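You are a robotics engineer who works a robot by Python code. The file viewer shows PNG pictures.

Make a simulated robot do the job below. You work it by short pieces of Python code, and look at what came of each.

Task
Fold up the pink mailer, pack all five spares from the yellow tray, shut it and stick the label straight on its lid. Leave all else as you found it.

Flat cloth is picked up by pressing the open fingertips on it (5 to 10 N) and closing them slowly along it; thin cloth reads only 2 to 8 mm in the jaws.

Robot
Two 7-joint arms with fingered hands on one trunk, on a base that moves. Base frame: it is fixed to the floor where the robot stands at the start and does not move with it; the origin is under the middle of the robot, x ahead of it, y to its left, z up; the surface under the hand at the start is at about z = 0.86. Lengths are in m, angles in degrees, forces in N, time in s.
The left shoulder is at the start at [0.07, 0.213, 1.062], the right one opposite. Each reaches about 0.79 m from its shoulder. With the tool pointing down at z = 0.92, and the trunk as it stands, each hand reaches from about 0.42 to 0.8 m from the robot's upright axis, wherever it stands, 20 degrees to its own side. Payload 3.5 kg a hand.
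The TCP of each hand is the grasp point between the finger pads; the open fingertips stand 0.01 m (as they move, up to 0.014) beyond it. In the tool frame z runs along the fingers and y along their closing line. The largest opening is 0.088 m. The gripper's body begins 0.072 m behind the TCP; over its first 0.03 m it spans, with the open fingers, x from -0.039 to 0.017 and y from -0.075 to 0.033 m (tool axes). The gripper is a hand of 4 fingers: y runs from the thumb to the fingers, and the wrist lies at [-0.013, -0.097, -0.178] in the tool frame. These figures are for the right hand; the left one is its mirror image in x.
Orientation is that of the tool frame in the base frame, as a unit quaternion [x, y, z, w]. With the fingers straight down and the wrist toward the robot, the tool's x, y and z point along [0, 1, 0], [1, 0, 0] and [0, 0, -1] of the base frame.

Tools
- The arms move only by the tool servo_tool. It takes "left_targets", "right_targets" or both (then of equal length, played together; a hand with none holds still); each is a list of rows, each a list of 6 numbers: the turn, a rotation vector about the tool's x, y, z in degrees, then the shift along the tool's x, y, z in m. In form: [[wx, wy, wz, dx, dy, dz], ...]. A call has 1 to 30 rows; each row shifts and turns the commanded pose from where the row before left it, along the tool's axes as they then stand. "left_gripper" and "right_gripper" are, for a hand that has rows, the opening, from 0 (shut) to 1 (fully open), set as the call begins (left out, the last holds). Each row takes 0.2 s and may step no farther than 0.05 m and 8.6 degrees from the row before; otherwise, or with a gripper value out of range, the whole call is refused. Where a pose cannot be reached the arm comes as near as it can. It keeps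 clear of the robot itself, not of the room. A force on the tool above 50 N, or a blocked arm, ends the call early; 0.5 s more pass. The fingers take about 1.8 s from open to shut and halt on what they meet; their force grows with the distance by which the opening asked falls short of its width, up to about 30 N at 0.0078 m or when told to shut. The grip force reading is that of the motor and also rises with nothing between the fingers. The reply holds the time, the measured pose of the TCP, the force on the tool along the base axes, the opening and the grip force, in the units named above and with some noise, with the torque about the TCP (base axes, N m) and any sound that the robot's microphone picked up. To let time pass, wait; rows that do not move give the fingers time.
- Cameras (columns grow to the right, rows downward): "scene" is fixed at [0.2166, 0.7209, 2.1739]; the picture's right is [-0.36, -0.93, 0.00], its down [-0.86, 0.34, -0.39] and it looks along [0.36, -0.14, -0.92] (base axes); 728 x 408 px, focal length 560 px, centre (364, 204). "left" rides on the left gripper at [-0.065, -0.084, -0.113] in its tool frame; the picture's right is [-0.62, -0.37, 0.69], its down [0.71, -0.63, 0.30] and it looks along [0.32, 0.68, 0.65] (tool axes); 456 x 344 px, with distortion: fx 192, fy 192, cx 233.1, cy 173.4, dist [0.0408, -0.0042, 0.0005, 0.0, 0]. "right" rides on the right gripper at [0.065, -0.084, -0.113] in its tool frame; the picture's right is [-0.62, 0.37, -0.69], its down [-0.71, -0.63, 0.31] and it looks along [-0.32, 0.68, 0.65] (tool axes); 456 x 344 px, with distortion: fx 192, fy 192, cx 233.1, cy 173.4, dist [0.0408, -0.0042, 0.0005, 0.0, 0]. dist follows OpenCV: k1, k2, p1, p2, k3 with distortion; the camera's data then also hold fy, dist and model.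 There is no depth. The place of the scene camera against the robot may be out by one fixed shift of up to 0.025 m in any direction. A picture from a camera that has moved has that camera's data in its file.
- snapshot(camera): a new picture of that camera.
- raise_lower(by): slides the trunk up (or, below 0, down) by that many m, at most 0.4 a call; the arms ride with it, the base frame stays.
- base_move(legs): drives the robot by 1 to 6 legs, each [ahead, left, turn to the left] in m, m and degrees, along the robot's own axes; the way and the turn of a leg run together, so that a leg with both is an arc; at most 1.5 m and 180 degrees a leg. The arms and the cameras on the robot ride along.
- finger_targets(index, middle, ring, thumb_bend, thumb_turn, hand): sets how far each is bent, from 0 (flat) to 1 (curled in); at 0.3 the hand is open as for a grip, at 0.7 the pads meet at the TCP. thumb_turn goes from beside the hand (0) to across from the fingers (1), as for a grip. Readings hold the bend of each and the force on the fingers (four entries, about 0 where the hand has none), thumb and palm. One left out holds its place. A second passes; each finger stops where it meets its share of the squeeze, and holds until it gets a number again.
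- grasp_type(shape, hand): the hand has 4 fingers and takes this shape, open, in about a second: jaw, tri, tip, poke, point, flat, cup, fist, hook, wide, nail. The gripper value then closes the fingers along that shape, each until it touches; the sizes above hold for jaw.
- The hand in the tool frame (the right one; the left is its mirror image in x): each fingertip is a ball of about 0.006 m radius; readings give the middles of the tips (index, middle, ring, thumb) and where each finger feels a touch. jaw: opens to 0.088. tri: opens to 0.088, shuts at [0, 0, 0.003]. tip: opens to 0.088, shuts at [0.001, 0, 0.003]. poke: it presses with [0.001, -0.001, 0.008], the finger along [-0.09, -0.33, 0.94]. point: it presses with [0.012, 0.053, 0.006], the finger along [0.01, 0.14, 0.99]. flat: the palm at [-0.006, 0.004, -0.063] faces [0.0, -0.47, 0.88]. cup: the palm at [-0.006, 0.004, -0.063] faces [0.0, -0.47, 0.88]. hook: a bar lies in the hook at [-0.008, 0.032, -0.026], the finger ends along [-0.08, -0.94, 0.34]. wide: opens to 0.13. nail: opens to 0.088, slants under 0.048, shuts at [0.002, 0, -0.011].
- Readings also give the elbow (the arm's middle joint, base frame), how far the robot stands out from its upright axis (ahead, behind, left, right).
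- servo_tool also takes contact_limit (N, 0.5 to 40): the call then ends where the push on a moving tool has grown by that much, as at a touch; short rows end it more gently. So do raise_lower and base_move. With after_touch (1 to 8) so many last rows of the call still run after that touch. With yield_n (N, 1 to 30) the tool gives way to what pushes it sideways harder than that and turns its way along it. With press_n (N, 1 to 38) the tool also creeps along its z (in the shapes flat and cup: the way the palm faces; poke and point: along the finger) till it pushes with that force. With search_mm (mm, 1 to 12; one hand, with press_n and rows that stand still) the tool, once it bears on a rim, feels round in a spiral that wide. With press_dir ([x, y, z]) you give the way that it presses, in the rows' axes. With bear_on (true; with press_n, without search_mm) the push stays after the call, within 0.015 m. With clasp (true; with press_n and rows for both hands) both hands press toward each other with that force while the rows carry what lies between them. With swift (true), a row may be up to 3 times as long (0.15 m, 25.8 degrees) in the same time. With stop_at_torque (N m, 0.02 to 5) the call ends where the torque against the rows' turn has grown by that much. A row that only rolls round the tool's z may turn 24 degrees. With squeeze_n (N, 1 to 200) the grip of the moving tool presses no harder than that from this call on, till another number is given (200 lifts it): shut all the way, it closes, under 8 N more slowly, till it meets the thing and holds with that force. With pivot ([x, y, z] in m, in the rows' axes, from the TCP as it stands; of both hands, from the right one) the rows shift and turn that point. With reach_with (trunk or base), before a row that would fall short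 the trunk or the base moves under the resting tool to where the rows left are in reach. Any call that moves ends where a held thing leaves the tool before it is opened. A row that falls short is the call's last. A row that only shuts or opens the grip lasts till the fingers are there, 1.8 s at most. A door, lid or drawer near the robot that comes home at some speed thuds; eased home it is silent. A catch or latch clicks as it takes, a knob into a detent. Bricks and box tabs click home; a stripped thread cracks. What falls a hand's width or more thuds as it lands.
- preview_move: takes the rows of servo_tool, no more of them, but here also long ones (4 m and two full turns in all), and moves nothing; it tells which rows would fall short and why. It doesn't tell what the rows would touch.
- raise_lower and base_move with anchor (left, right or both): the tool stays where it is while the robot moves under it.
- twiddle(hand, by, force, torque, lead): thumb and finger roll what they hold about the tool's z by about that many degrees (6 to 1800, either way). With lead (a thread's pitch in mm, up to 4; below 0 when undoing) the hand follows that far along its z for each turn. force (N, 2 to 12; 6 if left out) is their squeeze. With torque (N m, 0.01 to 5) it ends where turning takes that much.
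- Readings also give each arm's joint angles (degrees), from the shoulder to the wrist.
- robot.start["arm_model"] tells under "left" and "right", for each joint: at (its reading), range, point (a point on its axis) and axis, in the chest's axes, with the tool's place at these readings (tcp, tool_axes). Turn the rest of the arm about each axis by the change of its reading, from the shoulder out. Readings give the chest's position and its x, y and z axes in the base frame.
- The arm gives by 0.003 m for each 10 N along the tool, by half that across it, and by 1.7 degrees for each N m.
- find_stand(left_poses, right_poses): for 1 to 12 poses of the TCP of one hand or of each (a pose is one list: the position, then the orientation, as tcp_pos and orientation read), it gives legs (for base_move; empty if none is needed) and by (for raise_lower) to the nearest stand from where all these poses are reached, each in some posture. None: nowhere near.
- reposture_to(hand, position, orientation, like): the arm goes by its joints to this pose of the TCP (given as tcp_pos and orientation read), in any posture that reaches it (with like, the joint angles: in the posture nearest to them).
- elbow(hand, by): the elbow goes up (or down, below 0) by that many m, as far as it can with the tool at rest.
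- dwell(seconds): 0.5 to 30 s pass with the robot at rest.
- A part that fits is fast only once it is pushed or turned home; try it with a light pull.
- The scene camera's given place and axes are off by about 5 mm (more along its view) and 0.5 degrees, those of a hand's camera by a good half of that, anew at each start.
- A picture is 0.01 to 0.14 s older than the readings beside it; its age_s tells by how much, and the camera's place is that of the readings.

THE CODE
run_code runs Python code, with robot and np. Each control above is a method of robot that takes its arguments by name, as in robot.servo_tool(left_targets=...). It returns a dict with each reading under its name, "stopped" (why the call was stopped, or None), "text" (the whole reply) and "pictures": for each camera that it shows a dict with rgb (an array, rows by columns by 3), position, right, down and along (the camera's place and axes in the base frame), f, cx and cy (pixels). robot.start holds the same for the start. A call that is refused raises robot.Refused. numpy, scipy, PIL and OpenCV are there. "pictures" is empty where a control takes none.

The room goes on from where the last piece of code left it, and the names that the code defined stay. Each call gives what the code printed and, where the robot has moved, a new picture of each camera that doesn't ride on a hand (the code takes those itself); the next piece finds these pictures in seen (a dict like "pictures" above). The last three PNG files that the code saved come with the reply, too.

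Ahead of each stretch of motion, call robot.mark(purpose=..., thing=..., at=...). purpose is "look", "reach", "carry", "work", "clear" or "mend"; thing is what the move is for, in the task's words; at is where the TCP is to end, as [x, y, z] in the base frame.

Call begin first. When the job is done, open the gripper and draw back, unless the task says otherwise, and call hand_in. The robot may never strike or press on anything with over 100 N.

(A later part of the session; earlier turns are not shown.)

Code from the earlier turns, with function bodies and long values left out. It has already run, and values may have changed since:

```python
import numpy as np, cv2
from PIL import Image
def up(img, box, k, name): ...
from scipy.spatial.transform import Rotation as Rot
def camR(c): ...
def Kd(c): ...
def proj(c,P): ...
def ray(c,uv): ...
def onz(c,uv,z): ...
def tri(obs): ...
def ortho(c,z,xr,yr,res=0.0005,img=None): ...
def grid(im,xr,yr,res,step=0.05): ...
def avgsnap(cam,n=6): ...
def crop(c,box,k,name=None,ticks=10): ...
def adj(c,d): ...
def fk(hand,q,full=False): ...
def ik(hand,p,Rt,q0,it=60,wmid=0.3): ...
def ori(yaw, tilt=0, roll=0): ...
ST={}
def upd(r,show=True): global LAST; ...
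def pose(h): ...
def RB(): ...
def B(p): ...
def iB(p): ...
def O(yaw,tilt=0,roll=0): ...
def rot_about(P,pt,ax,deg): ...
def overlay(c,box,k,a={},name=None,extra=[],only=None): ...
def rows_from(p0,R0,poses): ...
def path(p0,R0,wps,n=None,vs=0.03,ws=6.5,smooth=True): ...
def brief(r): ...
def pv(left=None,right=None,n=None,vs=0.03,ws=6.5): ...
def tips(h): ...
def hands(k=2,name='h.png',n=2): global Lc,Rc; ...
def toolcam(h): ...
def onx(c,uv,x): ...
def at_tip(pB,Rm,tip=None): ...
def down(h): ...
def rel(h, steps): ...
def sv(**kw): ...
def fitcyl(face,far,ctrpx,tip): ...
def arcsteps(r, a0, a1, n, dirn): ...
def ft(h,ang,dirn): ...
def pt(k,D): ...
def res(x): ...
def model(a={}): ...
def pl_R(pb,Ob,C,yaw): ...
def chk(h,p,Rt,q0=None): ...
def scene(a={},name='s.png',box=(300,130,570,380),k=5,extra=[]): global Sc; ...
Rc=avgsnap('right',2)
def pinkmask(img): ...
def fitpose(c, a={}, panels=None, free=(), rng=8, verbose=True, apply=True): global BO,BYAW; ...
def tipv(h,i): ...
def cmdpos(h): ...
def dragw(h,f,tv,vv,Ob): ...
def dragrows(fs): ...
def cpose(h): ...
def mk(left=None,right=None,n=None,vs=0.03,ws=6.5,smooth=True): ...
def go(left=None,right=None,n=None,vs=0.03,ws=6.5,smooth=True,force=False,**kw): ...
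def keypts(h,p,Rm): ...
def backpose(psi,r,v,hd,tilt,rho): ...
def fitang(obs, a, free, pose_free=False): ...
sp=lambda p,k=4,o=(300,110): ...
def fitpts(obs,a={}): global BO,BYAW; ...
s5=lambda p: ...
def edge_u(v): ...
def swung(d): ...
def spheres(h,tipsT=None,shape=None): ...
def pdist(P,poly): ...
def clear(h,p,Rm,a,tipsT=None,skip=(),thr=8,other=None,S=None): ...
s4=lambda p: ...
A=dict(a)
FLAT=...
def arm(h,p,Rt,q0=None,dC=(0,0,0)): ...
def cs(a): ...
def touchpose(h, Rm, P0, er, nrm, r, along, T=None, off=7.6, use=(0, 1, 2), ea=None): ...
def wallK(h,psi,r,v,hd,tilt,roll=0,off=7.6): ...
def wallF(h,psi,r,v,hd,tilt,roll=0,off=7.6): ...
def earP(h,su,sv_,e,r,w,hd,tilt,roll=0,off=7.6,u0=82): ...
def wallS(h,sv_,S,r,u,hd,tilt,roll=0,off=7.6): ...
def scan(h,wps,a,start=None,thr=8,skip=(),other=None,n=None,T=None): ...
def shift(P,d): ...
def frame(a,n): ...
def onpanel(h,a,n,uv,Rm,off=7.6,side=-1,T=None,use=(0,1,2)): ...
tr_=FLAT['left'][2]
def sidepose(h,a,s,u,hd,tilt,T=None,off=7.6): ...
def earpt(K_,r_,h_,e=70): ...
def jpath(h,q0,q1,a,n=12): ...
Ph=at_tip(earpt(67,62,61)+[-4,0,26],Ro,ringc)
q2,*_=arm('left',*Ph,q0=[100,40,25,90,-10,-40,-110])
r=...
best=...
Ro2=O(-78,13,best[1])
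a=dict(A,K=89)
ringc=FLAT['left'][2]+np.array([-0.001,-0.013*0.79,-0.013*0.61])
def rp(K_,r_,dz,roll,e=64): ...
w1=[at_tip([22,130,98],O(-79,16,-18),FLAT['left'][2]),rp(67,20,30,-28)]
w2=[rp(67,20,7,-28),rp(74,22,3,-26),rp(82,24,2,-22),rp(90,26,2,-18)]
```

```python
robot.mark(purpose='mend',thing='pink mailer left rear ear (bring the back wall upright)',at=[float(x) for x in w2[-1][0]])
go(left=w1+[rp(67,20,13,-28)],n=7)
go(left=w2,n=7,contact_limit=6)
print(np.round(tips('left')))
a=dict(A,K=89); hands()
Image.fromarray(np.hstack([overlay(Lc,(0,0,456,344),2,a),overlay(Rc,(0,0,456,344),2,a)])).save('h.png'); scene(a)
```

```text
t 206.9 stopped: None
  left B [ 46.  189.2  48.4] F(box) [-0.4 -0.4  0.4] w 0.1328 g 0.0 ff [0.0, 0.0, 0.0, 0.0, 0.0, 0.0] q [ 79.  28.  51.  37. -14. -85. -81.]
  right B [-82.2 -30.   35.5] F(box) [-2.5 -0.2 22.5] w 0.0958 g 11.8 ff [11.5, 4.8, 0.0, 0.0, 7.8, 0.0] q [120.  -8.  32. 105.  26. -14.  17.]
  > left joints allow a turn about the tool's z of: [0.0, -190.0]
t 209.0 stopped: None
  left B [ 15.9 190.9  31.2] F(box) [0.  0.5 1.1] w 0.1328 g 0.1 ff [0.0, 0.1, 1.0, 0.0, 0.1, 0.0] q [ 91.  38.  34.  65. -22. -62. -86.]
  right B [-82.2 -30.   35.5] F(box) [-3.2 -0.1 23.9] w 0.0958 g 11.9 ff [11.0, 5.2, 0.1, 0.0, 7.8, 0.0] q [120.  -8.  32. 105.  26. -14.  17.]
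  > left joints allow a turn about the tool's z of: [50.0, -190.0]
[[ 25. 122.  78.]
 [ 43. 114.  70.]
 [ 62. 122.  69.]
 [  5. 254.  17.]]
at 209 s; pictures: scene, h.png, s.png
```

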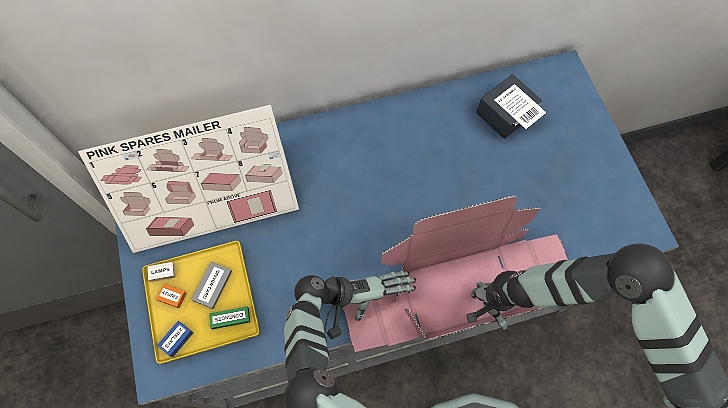

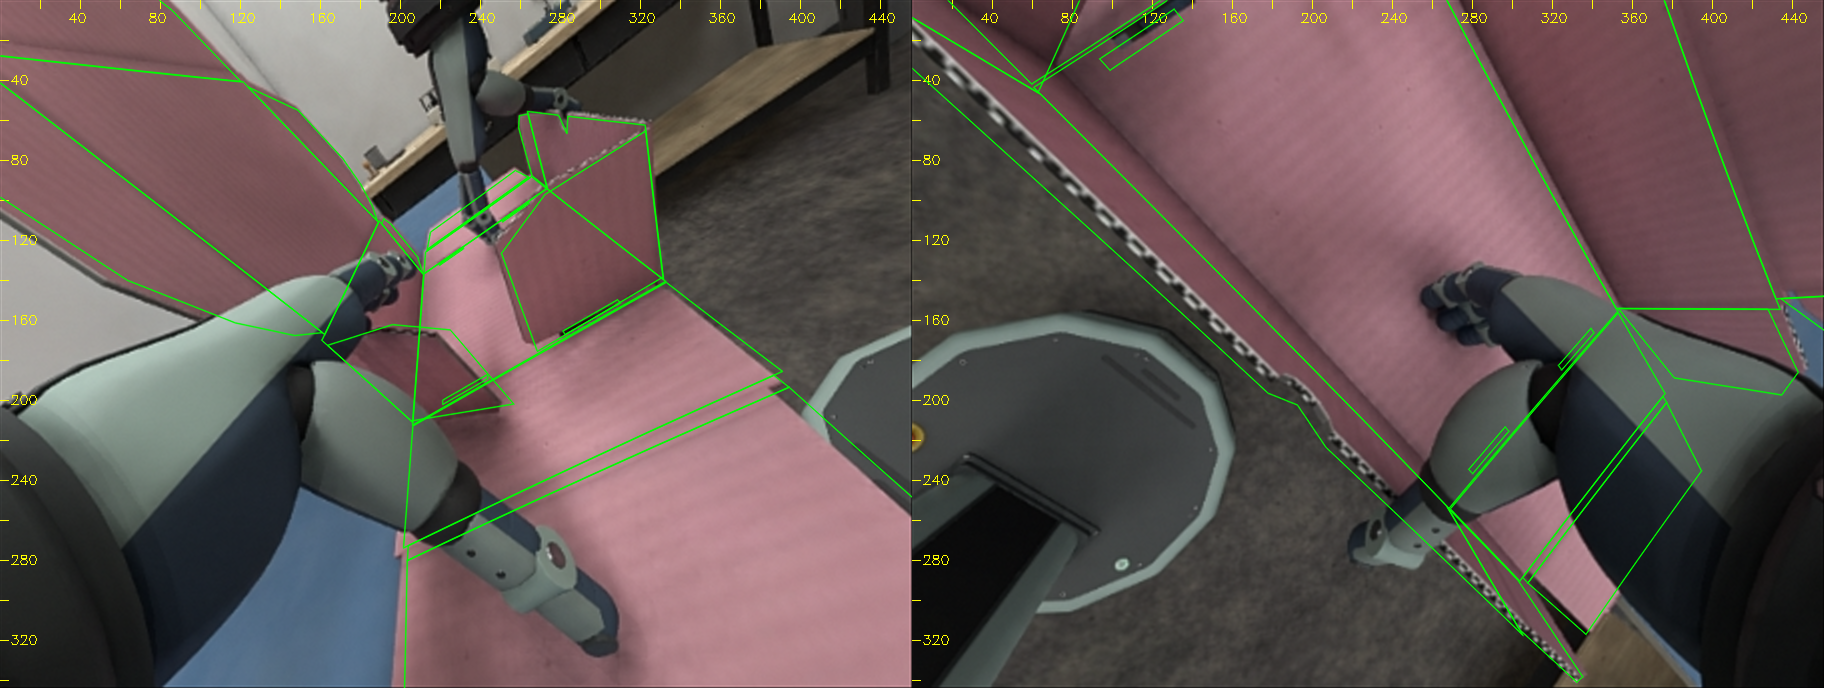

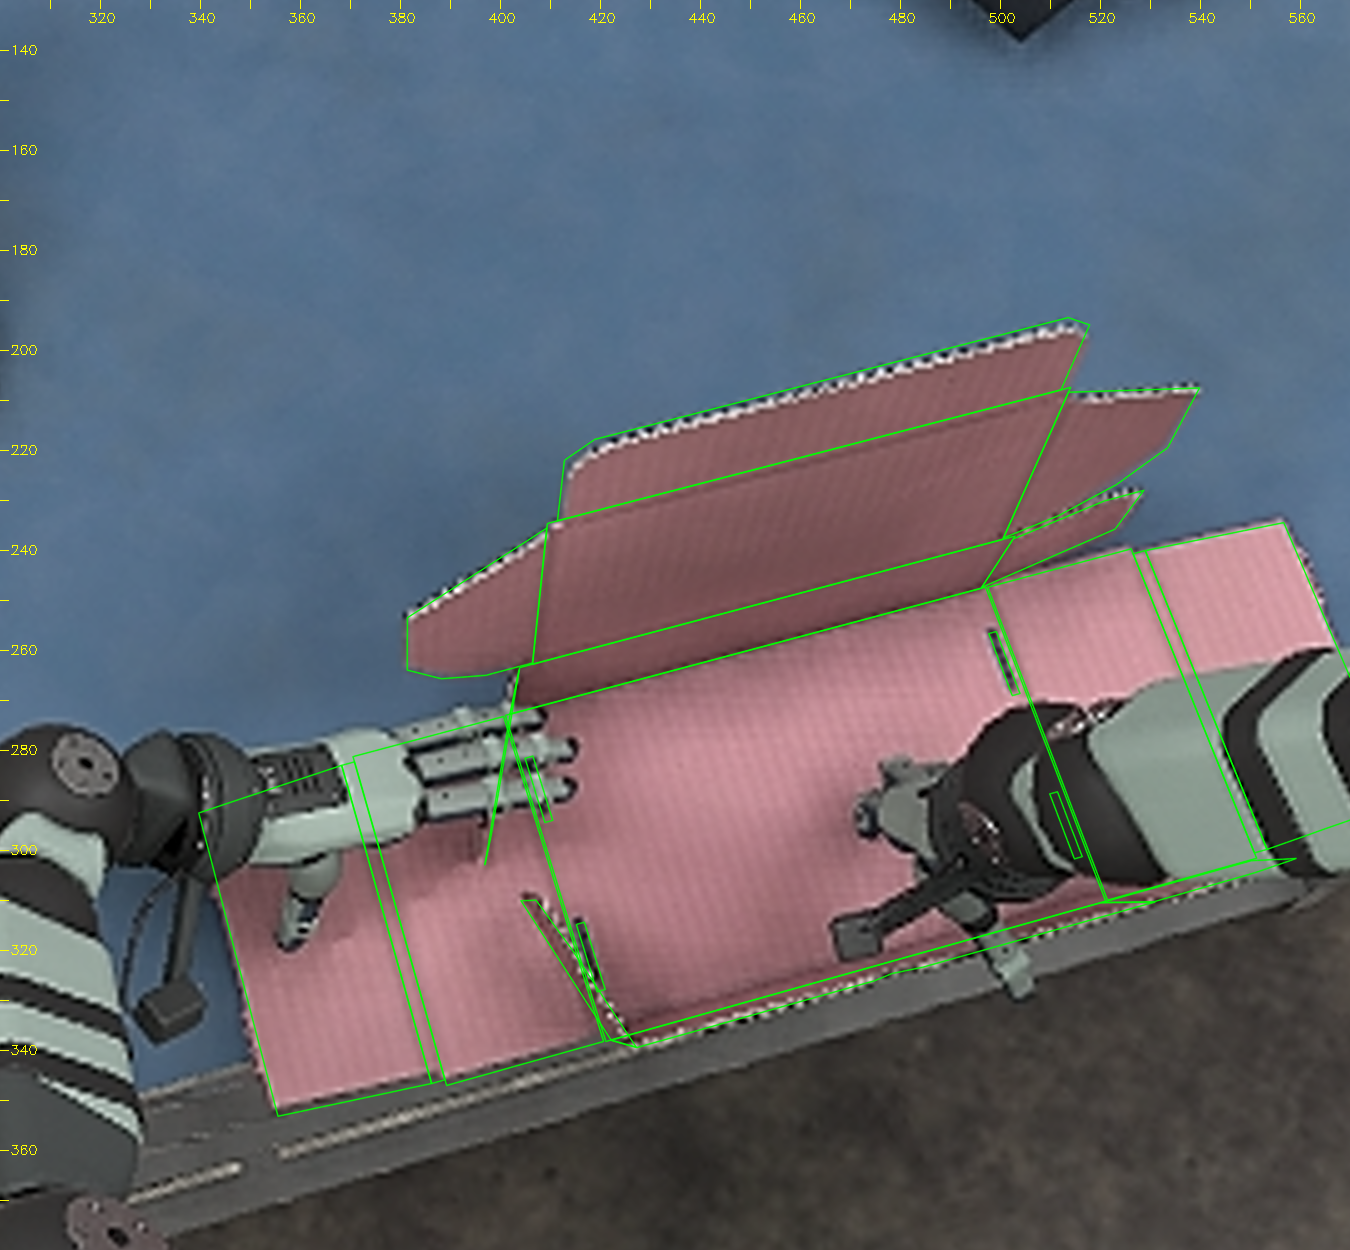

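```python
p0,R0_=cpose('left')
w1=[(p0+RB()@np.array([0.004,-0.004,0.006]),R0_),(p0+RB()@np.array([0.006,-0.004,0.016]),R0_)]
robot.mark(purpose='clear',thing='pink mailer left rear ear',at=[float(x) for x in w1[-1][0]])
go(left=w1,n=5)
a=dict(A,K=85,eKL=68); scene(a)
ST['left_fingertips']=FLAT['left'].tolist()
S0p=at_tip([-60,250,-13],O(-42,34),tr_)
wH=[at_tip([10,175,88],O(-72,18,-10),tr_),at_tip([-70,235,45],O(-54,24),tr_),at_tip([-98,254,12],O(-45,31),tr_),at_tip([-96,254,-14],O(-42,34),tr_),S0p]
scan('left',wH,a,thr=7)
SP=[(12,40,-66,-42,32),(25,40,-58,-44,28),(40,42,-42,-50,24),(55,44,-25,-60,22),(70,46,-10,-73,22),(88,48,0,-88,25)]
wLs=[at_tip([-59,254,4],O(-42,34),tr_)]+[sidepose('left',dict(A,SL=S),s,u,hd,tl_) for S,s,u,hd,tl_ in SP]
r1=mk(left=wH,n=15)['left_targets']; r2=rows_from(*S0p,path(*S0p,wLs,14))
print(robot.preview_move(left_targets=r1+r2)['text'])
```

```text
t 210.5 stopped: None
  left B [ 20.6 185.7  47. ] F(box) [ 0.3 -0.4  0.1] w 0.1328 g 0.0 ff [0.0, 0.0, 0.1, 0.0, 0.0, 0.0] q [ 93.  37.  34.  66. -22. -62. -85.]
  right B [-82.2 -30.   35.5] F(box) [-4.2  0.  24.1] w 0.0958 g 11.5 ff [11.2, 5.0, 0.0, 0.0, 7.8, 0.1] q [120.  -8.  32. 105.  26. -14.  17.]
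  > left joints allow a turn about the tool's z of: [50.0, -190.0]
   l 0 {'eKL:f2': 6}
   l 1 {'eKL:f2': 6}
   l 14 {'IL:f2': 7}
   l 15 {'IL:f1': 2, 'IL:f2': 0}
every row is in reach
left fingertips at the last pose, as now bent (base frame): [[0.414, 0.524, 0.995], [0.433, 0.513, 0.994], [0.452, 0.52, 0.996], [0.432, 0.649, 0.919]]
at 211 s; pictures: scene, s.png
```

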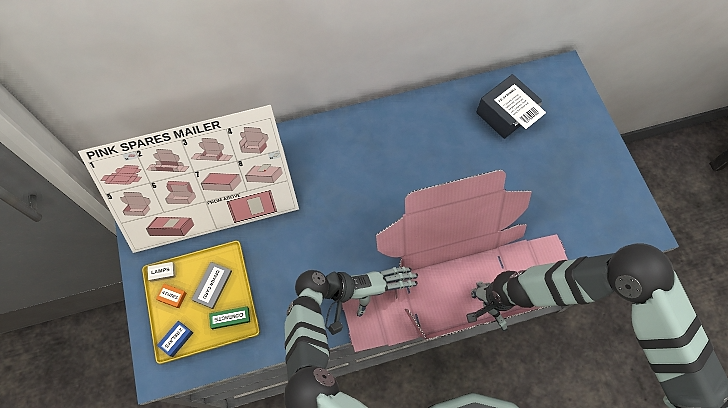

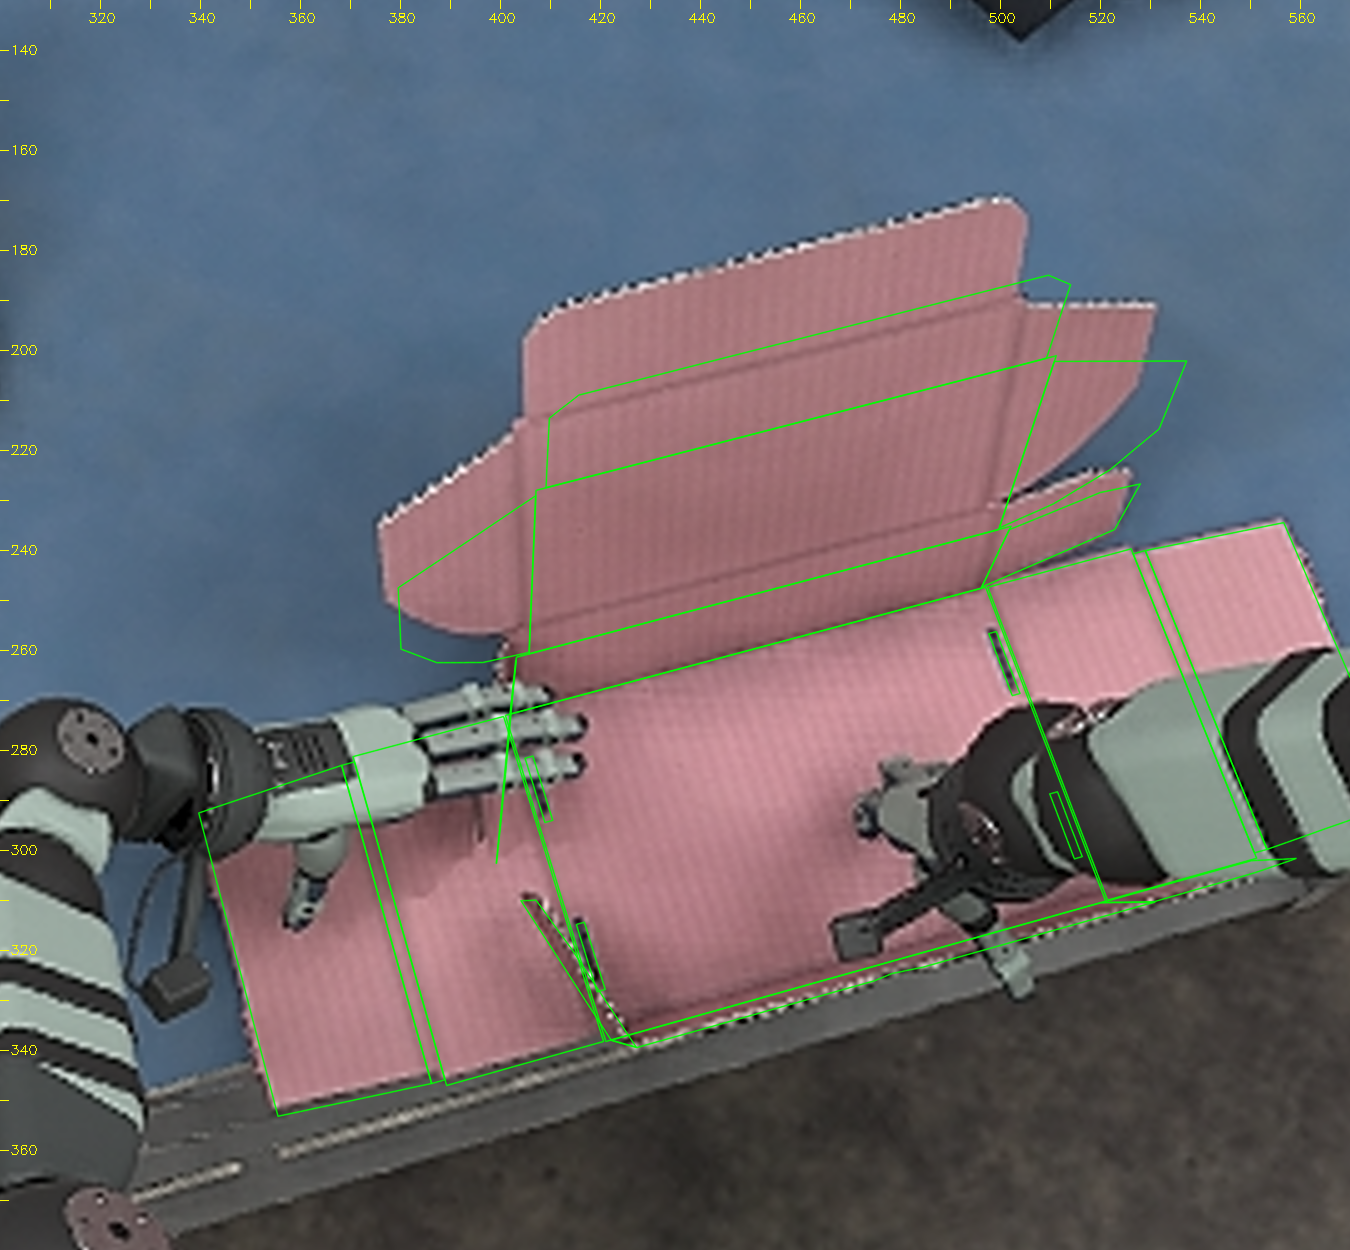

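```python
A.update(K=76,eKL=64)
robot.mark(purpose='reach',thing='pink mailer left side wall',at=[float(x) for x in S0p[0]])
sv(left_targets=r1)
print(np.round(tips('left')))
ST['left_fingertips']=FLAT['left'].tolist()
pv(left=wLs,n=None)
a=dict(A); scene(a)
```

```text
t 213.9 stopped: None
  left B [-119.3  266.8  -76.7] F(box) [-0.6 -0.2 -0.3] w 0.1329 g 0.0 ff [0.1, 0.1, 0.0, 0.1, 0.0, 0.0] q [  57.   61.   30.   89.  -66.  -12. -110.]
  right B [-82.3 -30.1  35.5] F(box) [-3.1 -0.2 22.7] w 0.0957 g 11.5 ff [10.5, 5.1, 0.0, 0.0, 7.6, 0.1] q [119.  -8.  32. 104.  26. -14.  17.]
  > left joints allow a turn about the tool's z of: [120.0, -110.0]
[[ -85.  223.  -14.]
 [ -65.  231.  -14.]
 [ -58.  250.  -14.]
 [-163.  304. -108.]]
rows 11
every row is in reach
left fingertips at the last pose, as now bent (base frame): [[0.414, 0.523, 0.995], [0.432, 0.513, 0.994], [0.452, 0.519, 0.995], [0.432, 0.649, 0.919]]
at 214 s; pictures: scene, s.png
```

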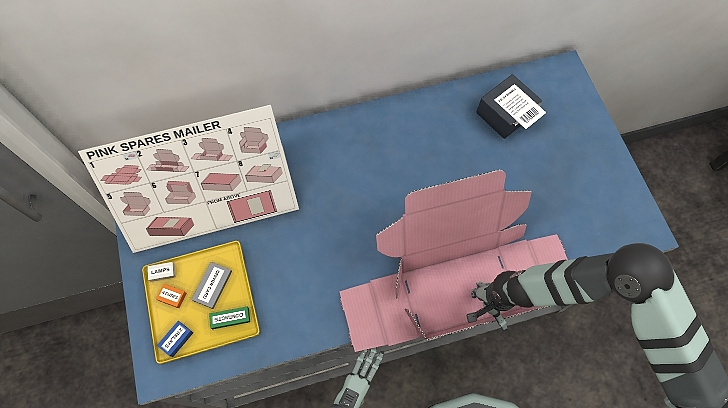

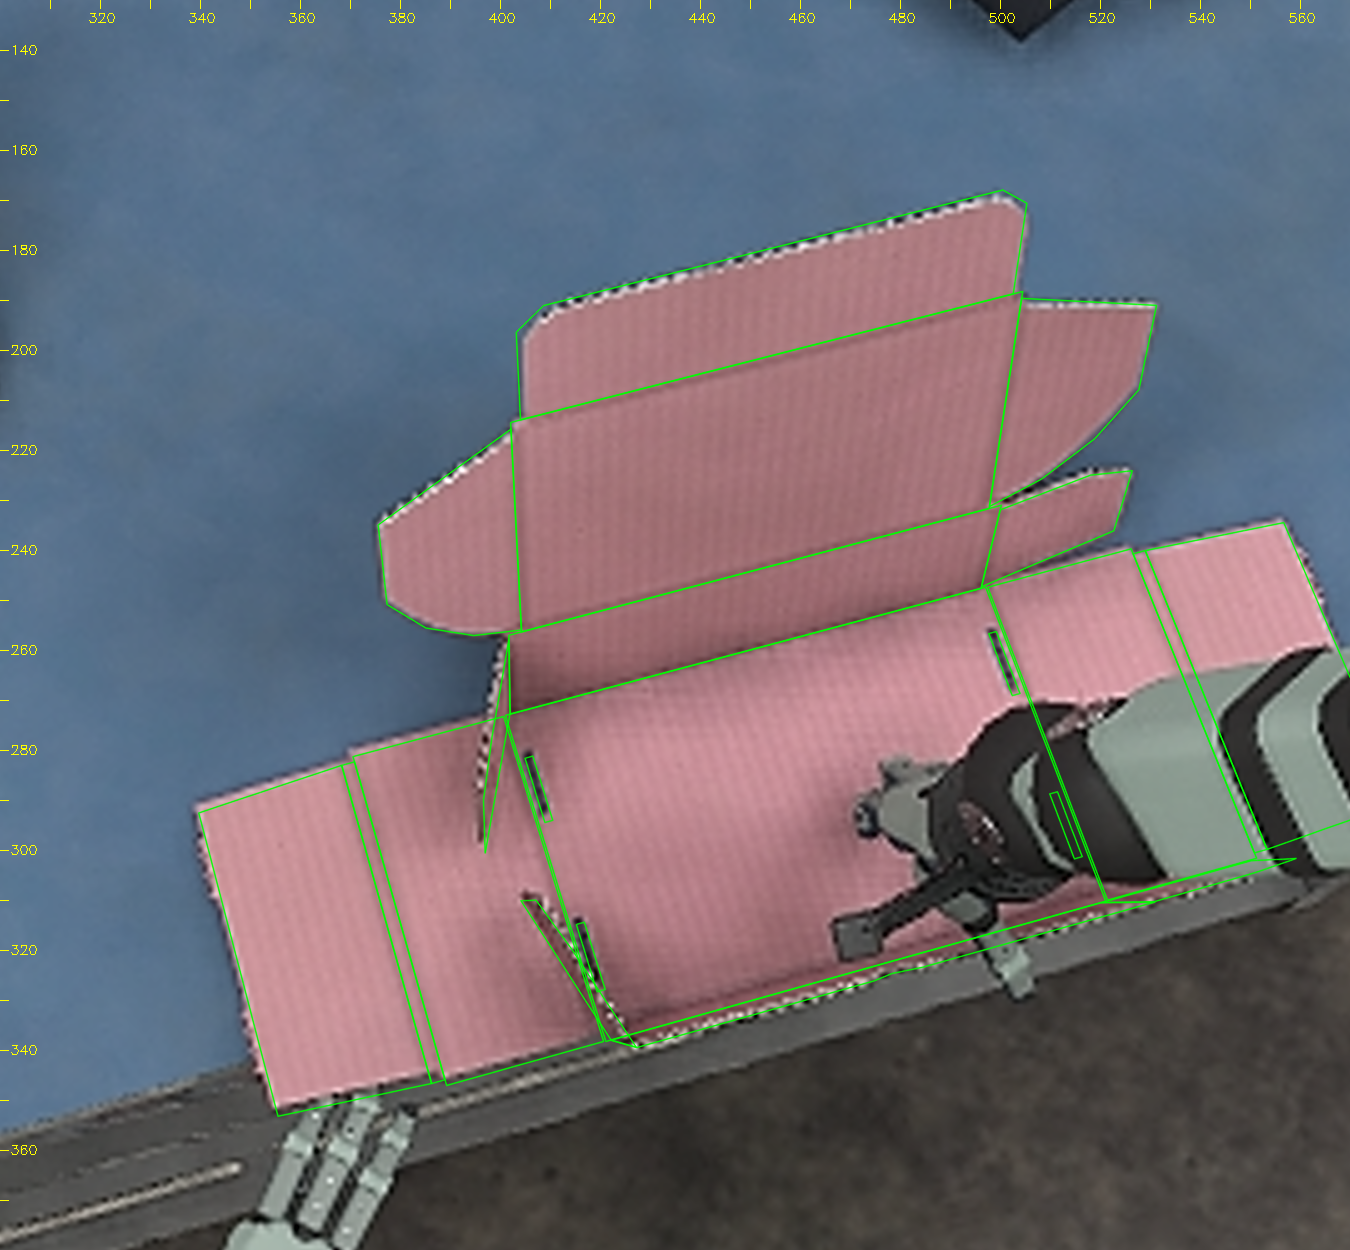

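```python
robot.mark(purpose='work',thing='pink mailer left side wall',at=[float(x) for x in wLs[-1][0]])
go(left=wLs,n=18)
print(np.round(tips('left')))
a=dict(A,SL=84,pL=5,IL=5,eKL=86,eFL=86); hands()
Image.fromarray(np.hstack([overlay(Lc,(0,0,456,344),2,a),overlay(Rc,(0,0,456,344),2,a)])).save('h.png'); scene(a)
```

```text
t 217.9 stopped: None
  left B [ -8.4 211.7  77.1] F(box) [-0.2  0.6 -0.2] w 0.1328 g 0.3 ff [0.0, 0.8, 0.0, 0.1, 0.0, 0.1] q [ 104.   51.   28.   85.  -20.  -53. -107.]
  right B [-81.6 -29.2  35.8] F(box) [-3.4 -0.3 23.5] w 0.0955 g 12.4 ff [10.8, 5.2, 0.1, 0.1, 7.6, 0.1] q [120.  -8.  32. 105.  26. -14.  17.]
  > left joints allow a turn about the tool's z of: [120.0, -310.0]
[[-17. 147. 130.]
 [  3. 140. 129.]
 [ 21. 147. 130.]
 [-12. 274.  55.]]
at 218 s; pictures: scene, h.png, s.png
```

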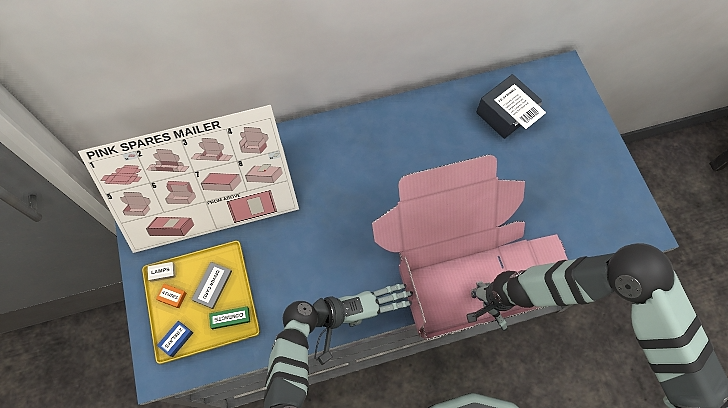

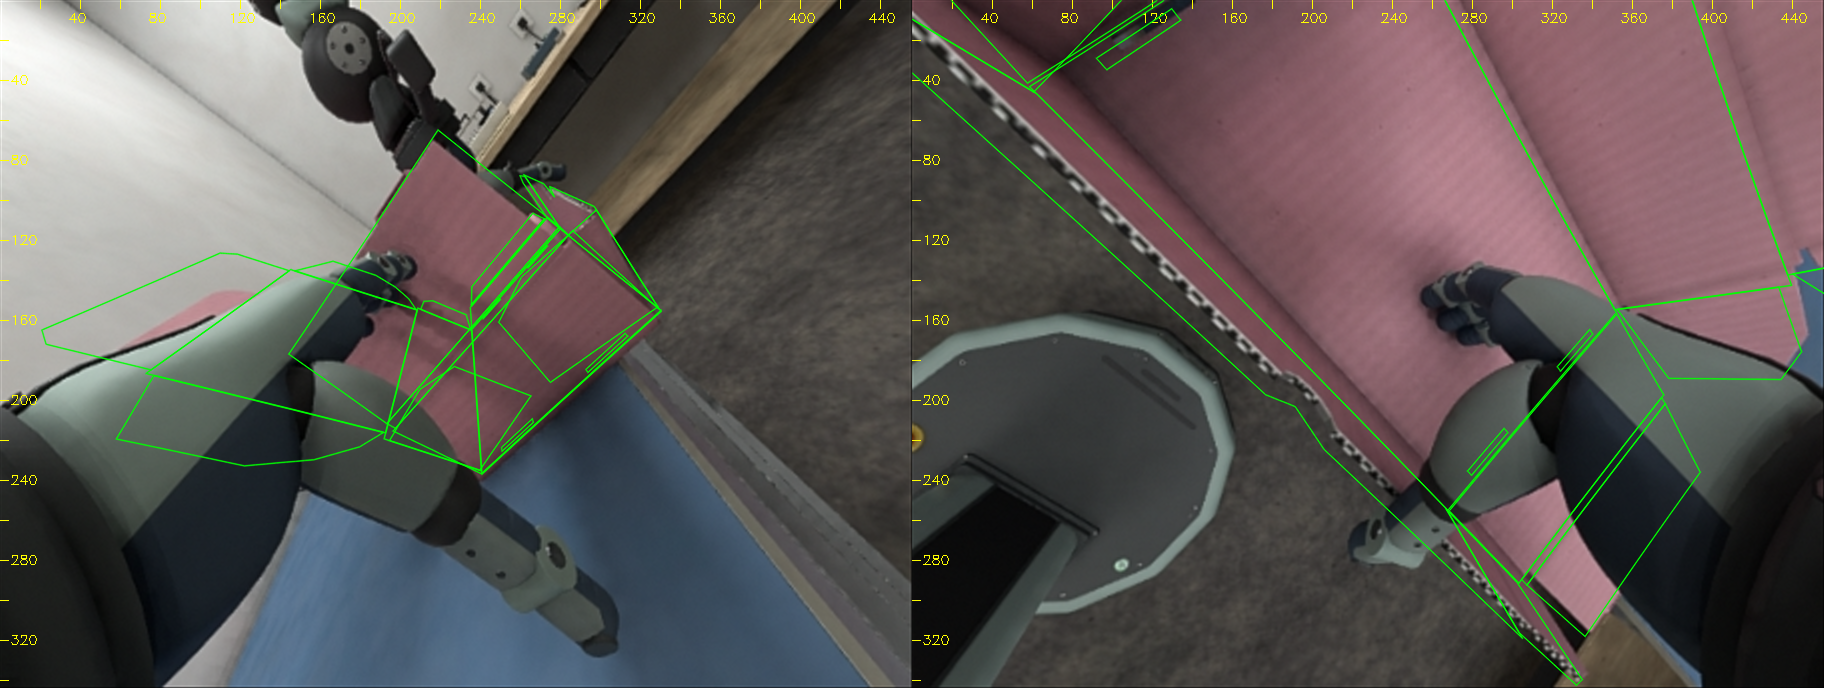

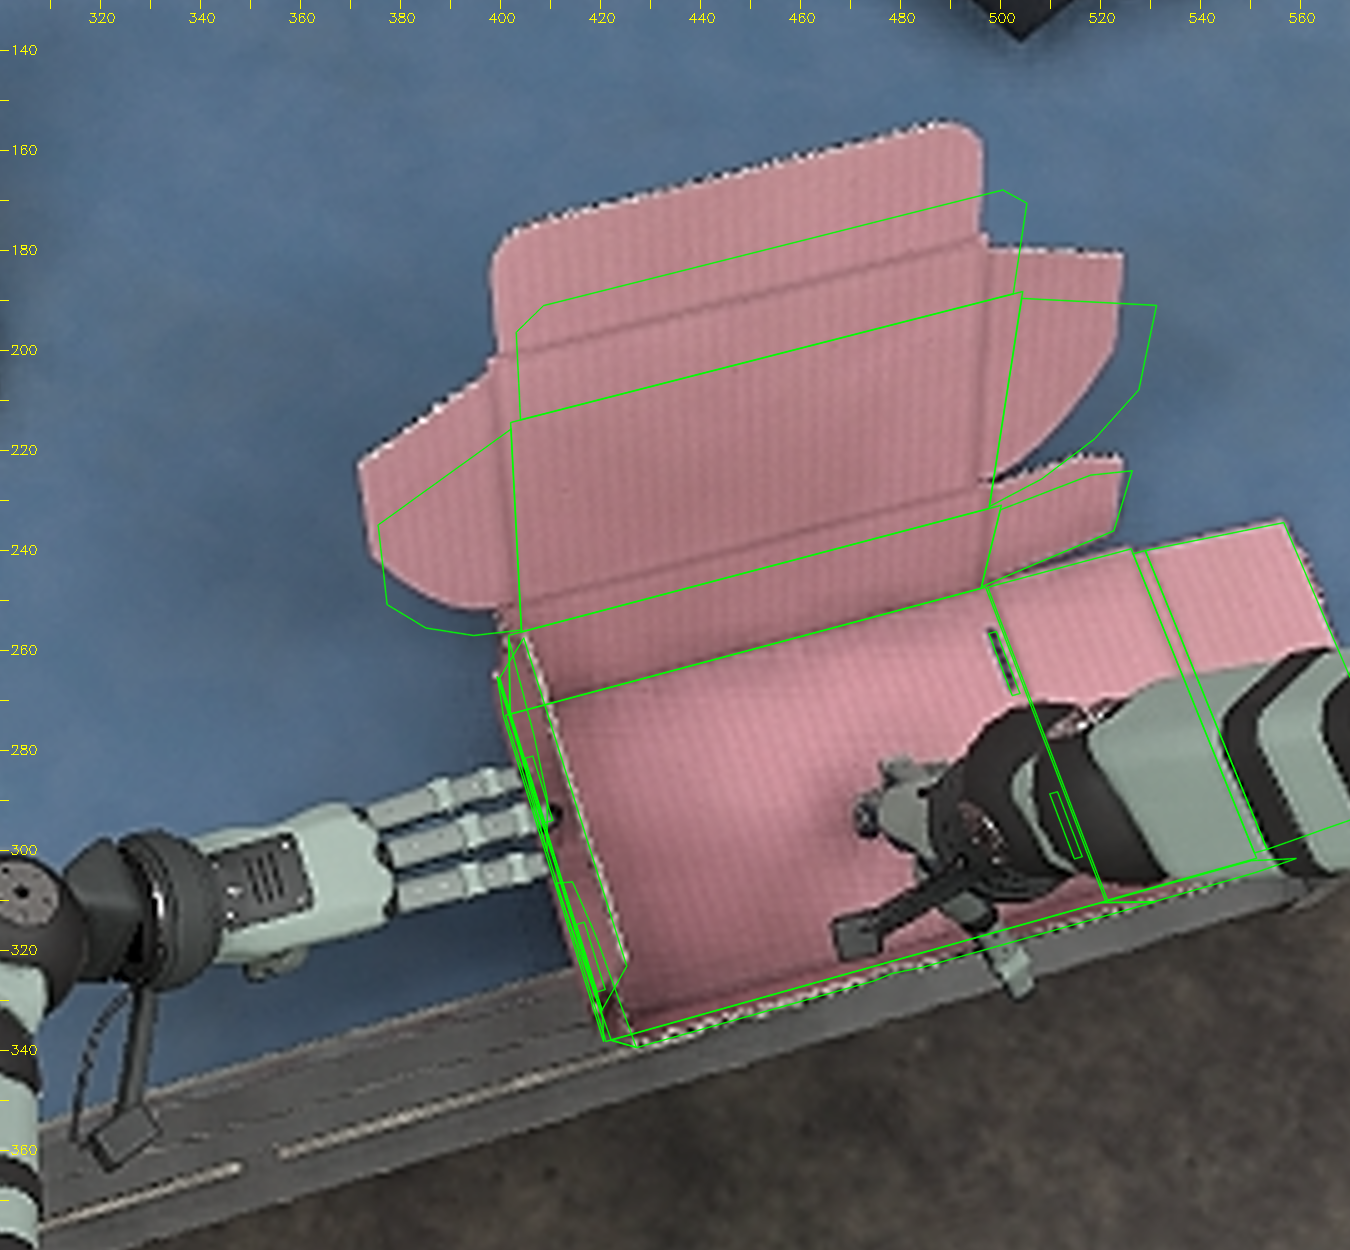

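```python
A.update(K=67,SL=84,pL=5,IL=5,eKL=86,eFL=86)
robot.mark(purpose='work',thing='pink mailer front wall (keep it upright)',at=[float(x) for x in pose('right')[0]])
sv(right_targets=[[1.5,0,0,0,0,0],[1.5,0,0,0,0,0],[1.0,0,0,0,0,0],[0]*6,[0]*6],pivot=[float(x) for x in tipv('right',1)],press_n=24,press_dir=down('right'),bear_on=True)
print(np.round(tips('right')),ST['right_fingertips'][3],ST.get('right_touch'))
robot.mark(purpose='work',thing='pink mailer left inner wall',at=[float(x) for x in pose('left')[0]])
r=upd(robot.grasp_type(shape='wide',hand='left'),False); brief(r); print(np.round(tips('left')),ST['left_fingertips'])
a=dict(A,F=88,SL=80); hands()
Image.fromarray(np.hstack([overlay(Lc,(0,0,456,344),2,a),overlay(Rc,(0,0,456,344),2,a)])).save('h.png'); scene(a)
```

```text
t 219.1 stopped: None
  left B [ -8.6 211.6  77.2] F(box) [ 0.8  0.4 -0.1] w 0.1328 g 0.4 ff [0.1, 0.8, 0.0, 0.1, 0.0, 0.0] q [ 104.   51.   28.   85.  -20.  -53. -107.]
  right B [-79.4 -30.3  39.7] F(box) [-2.3 -0.9 26.8] w 0.0912 g 13.1 ff [18.8, 3.8, 0.1, 0.0, 3.6, 0.0] q [119.  -8.  31. 102.  25. -19.  15.]
  > right joints allow a turn about the tool's z of: [30.0, -120.0]
[[ -18.  -26.    7.]
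 [ -19.  -41.    8.]
 [ -15.  -54.    8.]
 [-106.  -53.   59.]] [-0.0231, -0.0331, 0.0011] [[0.0078, 0.0747, -0.0078], [-0.0092, 0.071, -0.0056], None, [-0.017, -0.027, -0.02]]
t 220.0 stopped: None
  left B [ -8.6 211.6  77.5] F(box) [1.2 0.7 0.5] w 0.1298 g 0.2 ff [0.6, 0.0, 0.1, 0.0, 0.0, 0.0] q [ 104.   51.   28.   85.  -20.  -53. -107.]
  right B [-79.4 -30.3  39.8] F(box) [-3.3 -0.2 25.6] w 0.0911 g 13.1 ff [18.6, 3.7, 0.0, 0.0, 3.6, 0.0] q [119.  -8.  31. 102.  25. -19.  15.]
[[-12. 152. 119.]
 [  2. 152. 118.]
 [ 17. 154. 123.]
 [-11. 281.  58.]] [[-0.0056, 0.0712, -0.0128], [0.0091, 0.071, -0.0109], [0.0236, 0.0726, -0.0162], [0.0001, -0.0709, -0.0122]]
at 220 s; pictures: scene, h.png, s.png
```

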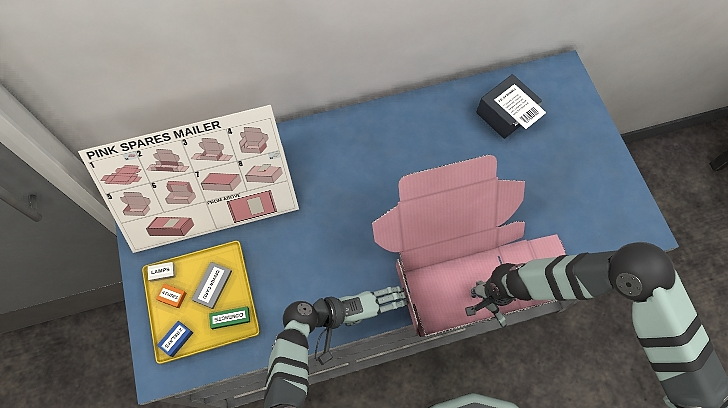

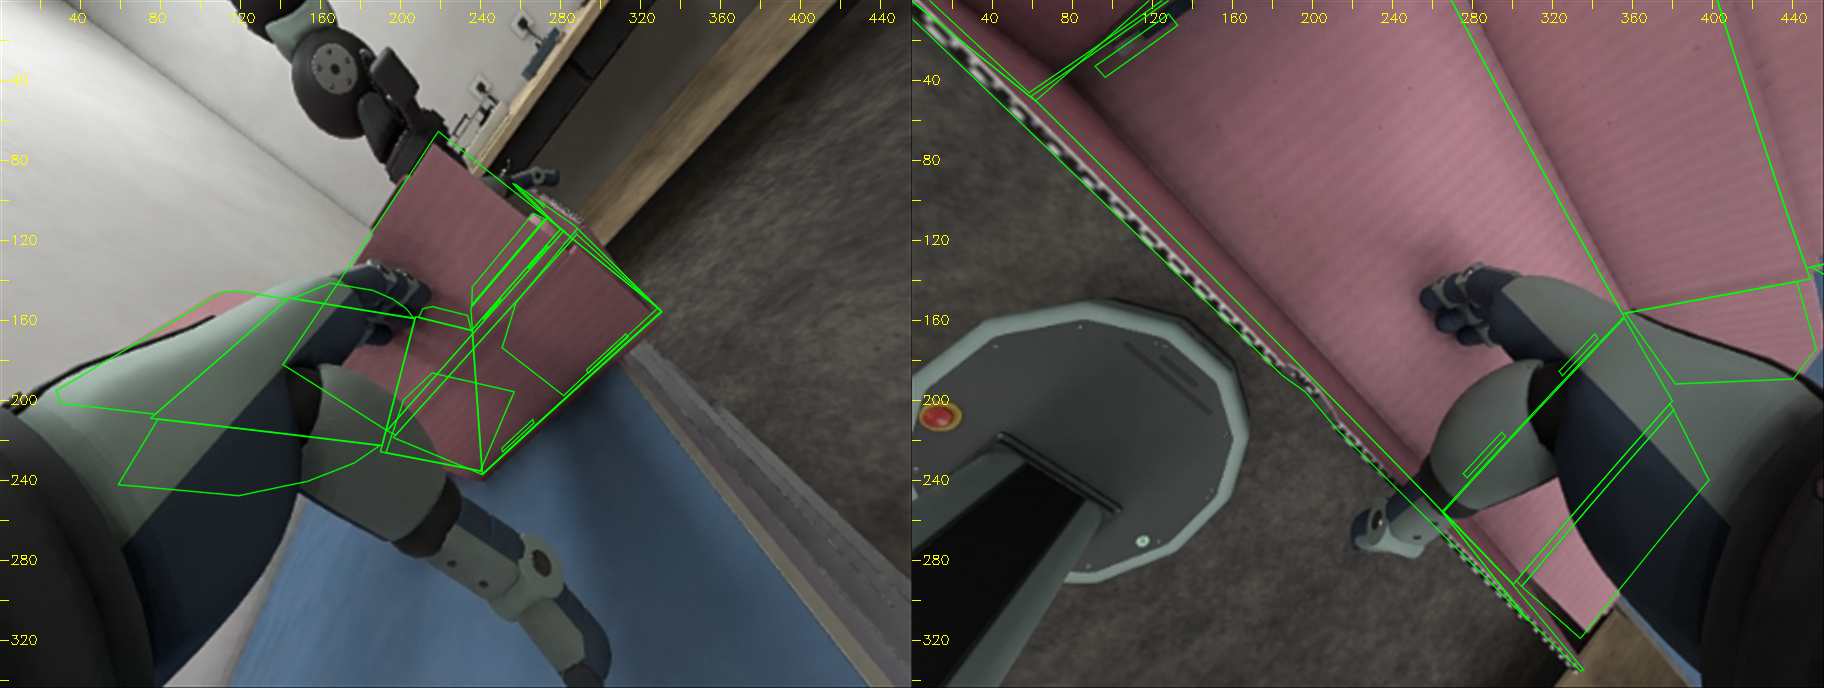

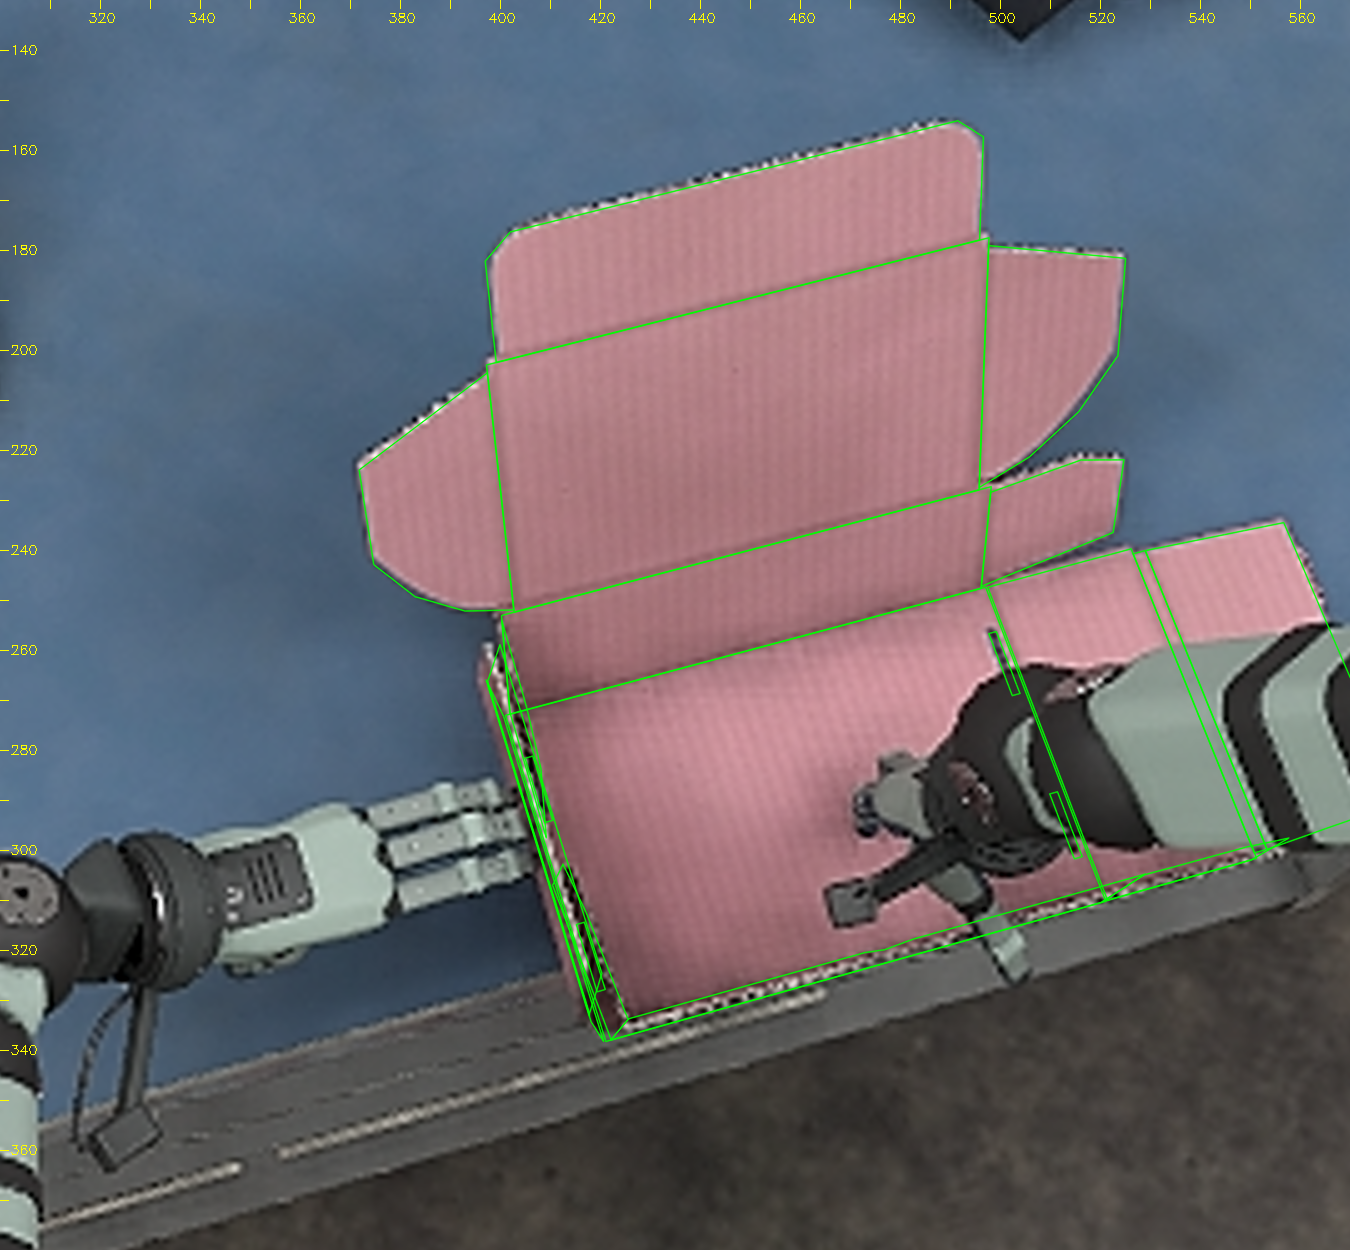

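```python
A.update(F=86)
def rolltip(phi,s=52,S=90,off=8.5,pf=0.5):
    T=np.array([126,0])+76.5*np.array(cs(S)); root=T+6.5*np.array(cs(S+phi*pf)); c,s_=cs(S+phi)
    return root+s*np.array([c,s_])+off*np.array([s_,-c])
def rollpose(h,vw,tilt,T,u=9):
    sg=1 if h=='left' else -1
    return at_tip([u,sg*vw[0],vw[1]],O(-90*sg,tilt),T)
Tm=np.array([0.009,0.0425,0.003])
w1=[rollpose('left',rolltip(10,50,84),33,Tm)]
robot.mark(purpose='work',thing='pink mailer left inner wall',at=[float(x) for x in w1[-1][0]])
go(left=w1,n=5,left_gripper=0.55,smooth=False)
print(np.round(tips('left')),ST['left_fingertips'])
Tm=tipv('left',1)
w2=[rollpose('left',rolltip(ph,52,S),33,Tm) for ph,S in ((28,89),(45,90),(62,90),(78,90))]
for (p,Rm),ph in zip(w2,(28,45,62,78)): print(ph,np.round(iB(p+np.array(ST['left_fingertips'])@Rm.T)).tolist(),clear('left',p,Rm,dict(A,SL=90,pL=ph/2,IL=ph/2),other=('right',)+pose('right'),thr=6))
robot.mark(purpose='work',thing='pink mailer left inner wall',at=[float(x) for x in w2[-1][0]])
go(left=w2,n=8,contact_limit=6)
print(np.round(tips('left')))
a=dict(A,SL=90,pL=39,IL=39,eKL=92,eFL=92); hands()
Image.fromarray(np.hstack([overlay(Lc,(0,0,456,344),2,a),overlay(Rc,(0,0,456,344),2,a)])).save('h.png'); scene(a)
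Image.fromarray(crop(Lc,(140,40,380,260),5)).save('l.png')
```

```text
t 221.5 stopped: None
  left B [  1.2 176.6 113.4] F(box) [0.4 0.2 0. ] w 0.0747 g 19.8 ff [0.6, 0.1, 0.0, 0.1, 0.1, 0.0] q [ 101.   51.   36.   85.  -24.  -56. -101.]
  right B [-79.4 -30.4  39.8] F(box) [-2.1 -0.9 24.9] w 0.0911 g 13.0 ff [18.4, 3.7, 0.0, 0.0, 3.7, 0.0] q [119.  -8.  31. 102.  25. -19.  15.]
  > left joints allow a turn about the tool's z of: [120.0, -310.0]
[[ -4. 139. 133.]
 [ 10. 138. 134.]
 [ 24. 141. 136.]
 [  1. 214.  87.]] [[-0.005, 0.0421, 0.0041], [0.0088, 0.0433, 0.0036], [0.0229, 0.0423, 0.0], [-0.0003, -0.0454, 0.0019]]
28 [[-5.0, 111.0, 132.0], [9.0, 110.0, 133.0], [23.0, 113.0, 135.0], [-0.0, 185.0, 86.0]] {'IL:f0': 4, 'IL:f1': 4}
45 [[-5.0, 93.0, 124.0], [9.0, 93.0, 125.0], [23.0, 96.0, 128.0], [-0.0, 168.0, 78.0]] {'IL:f0': 1, 'IL:f1': 2, 'IL:f2': 5}
62 [[-5.0, 81.0, 113.0], [9.0, 81.0, 114.0], [23.0, 84.0, 116.0], [-0.0, 156.0, 67.0]] {'IL:f0': 1, 'IL:f1': 1, 'IL:f2': 5}
78 [[-5.0, 74.0, 100.0], [9.0, 73.0, 101.0], [23.0, 76.0, 103.0], [-0.0, 148.0, 54.0]] {'IL:f0': 1, 'IL:f1': 1, 'IL:f2': 5}
t 225.0 stopped: None
  left B [ -1.5 112.4  81.2] F(box) [-0.3  3.5  2.6] w 0.0731 g 0.0 ff [0.0, 4.2, 0.0, 0.0, 0.0, 0.1] q [  94.   44.   40.   86.  -24.  -47. -103.]
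  right B [-79.4 -30.3  39.7] F(box) [-2.4 -1.2 25.2] w 0.0911 g 12.6 ff [18.1, 3.6, 0.0, 0.1, 3.8, 0.0] q [119.  -8.  31. 102.  25. -19.  15.]
  > left joints allow a turn about the tool's z of: [130.0, -300.0]
[[ -6.  75. 101.]
 [  8.  76. 102.]
 [ 21.  77. 104.]
 [ -2. 145.  56.]]
at 225 s; pictures: scene, h.png, s.png, l.png
```

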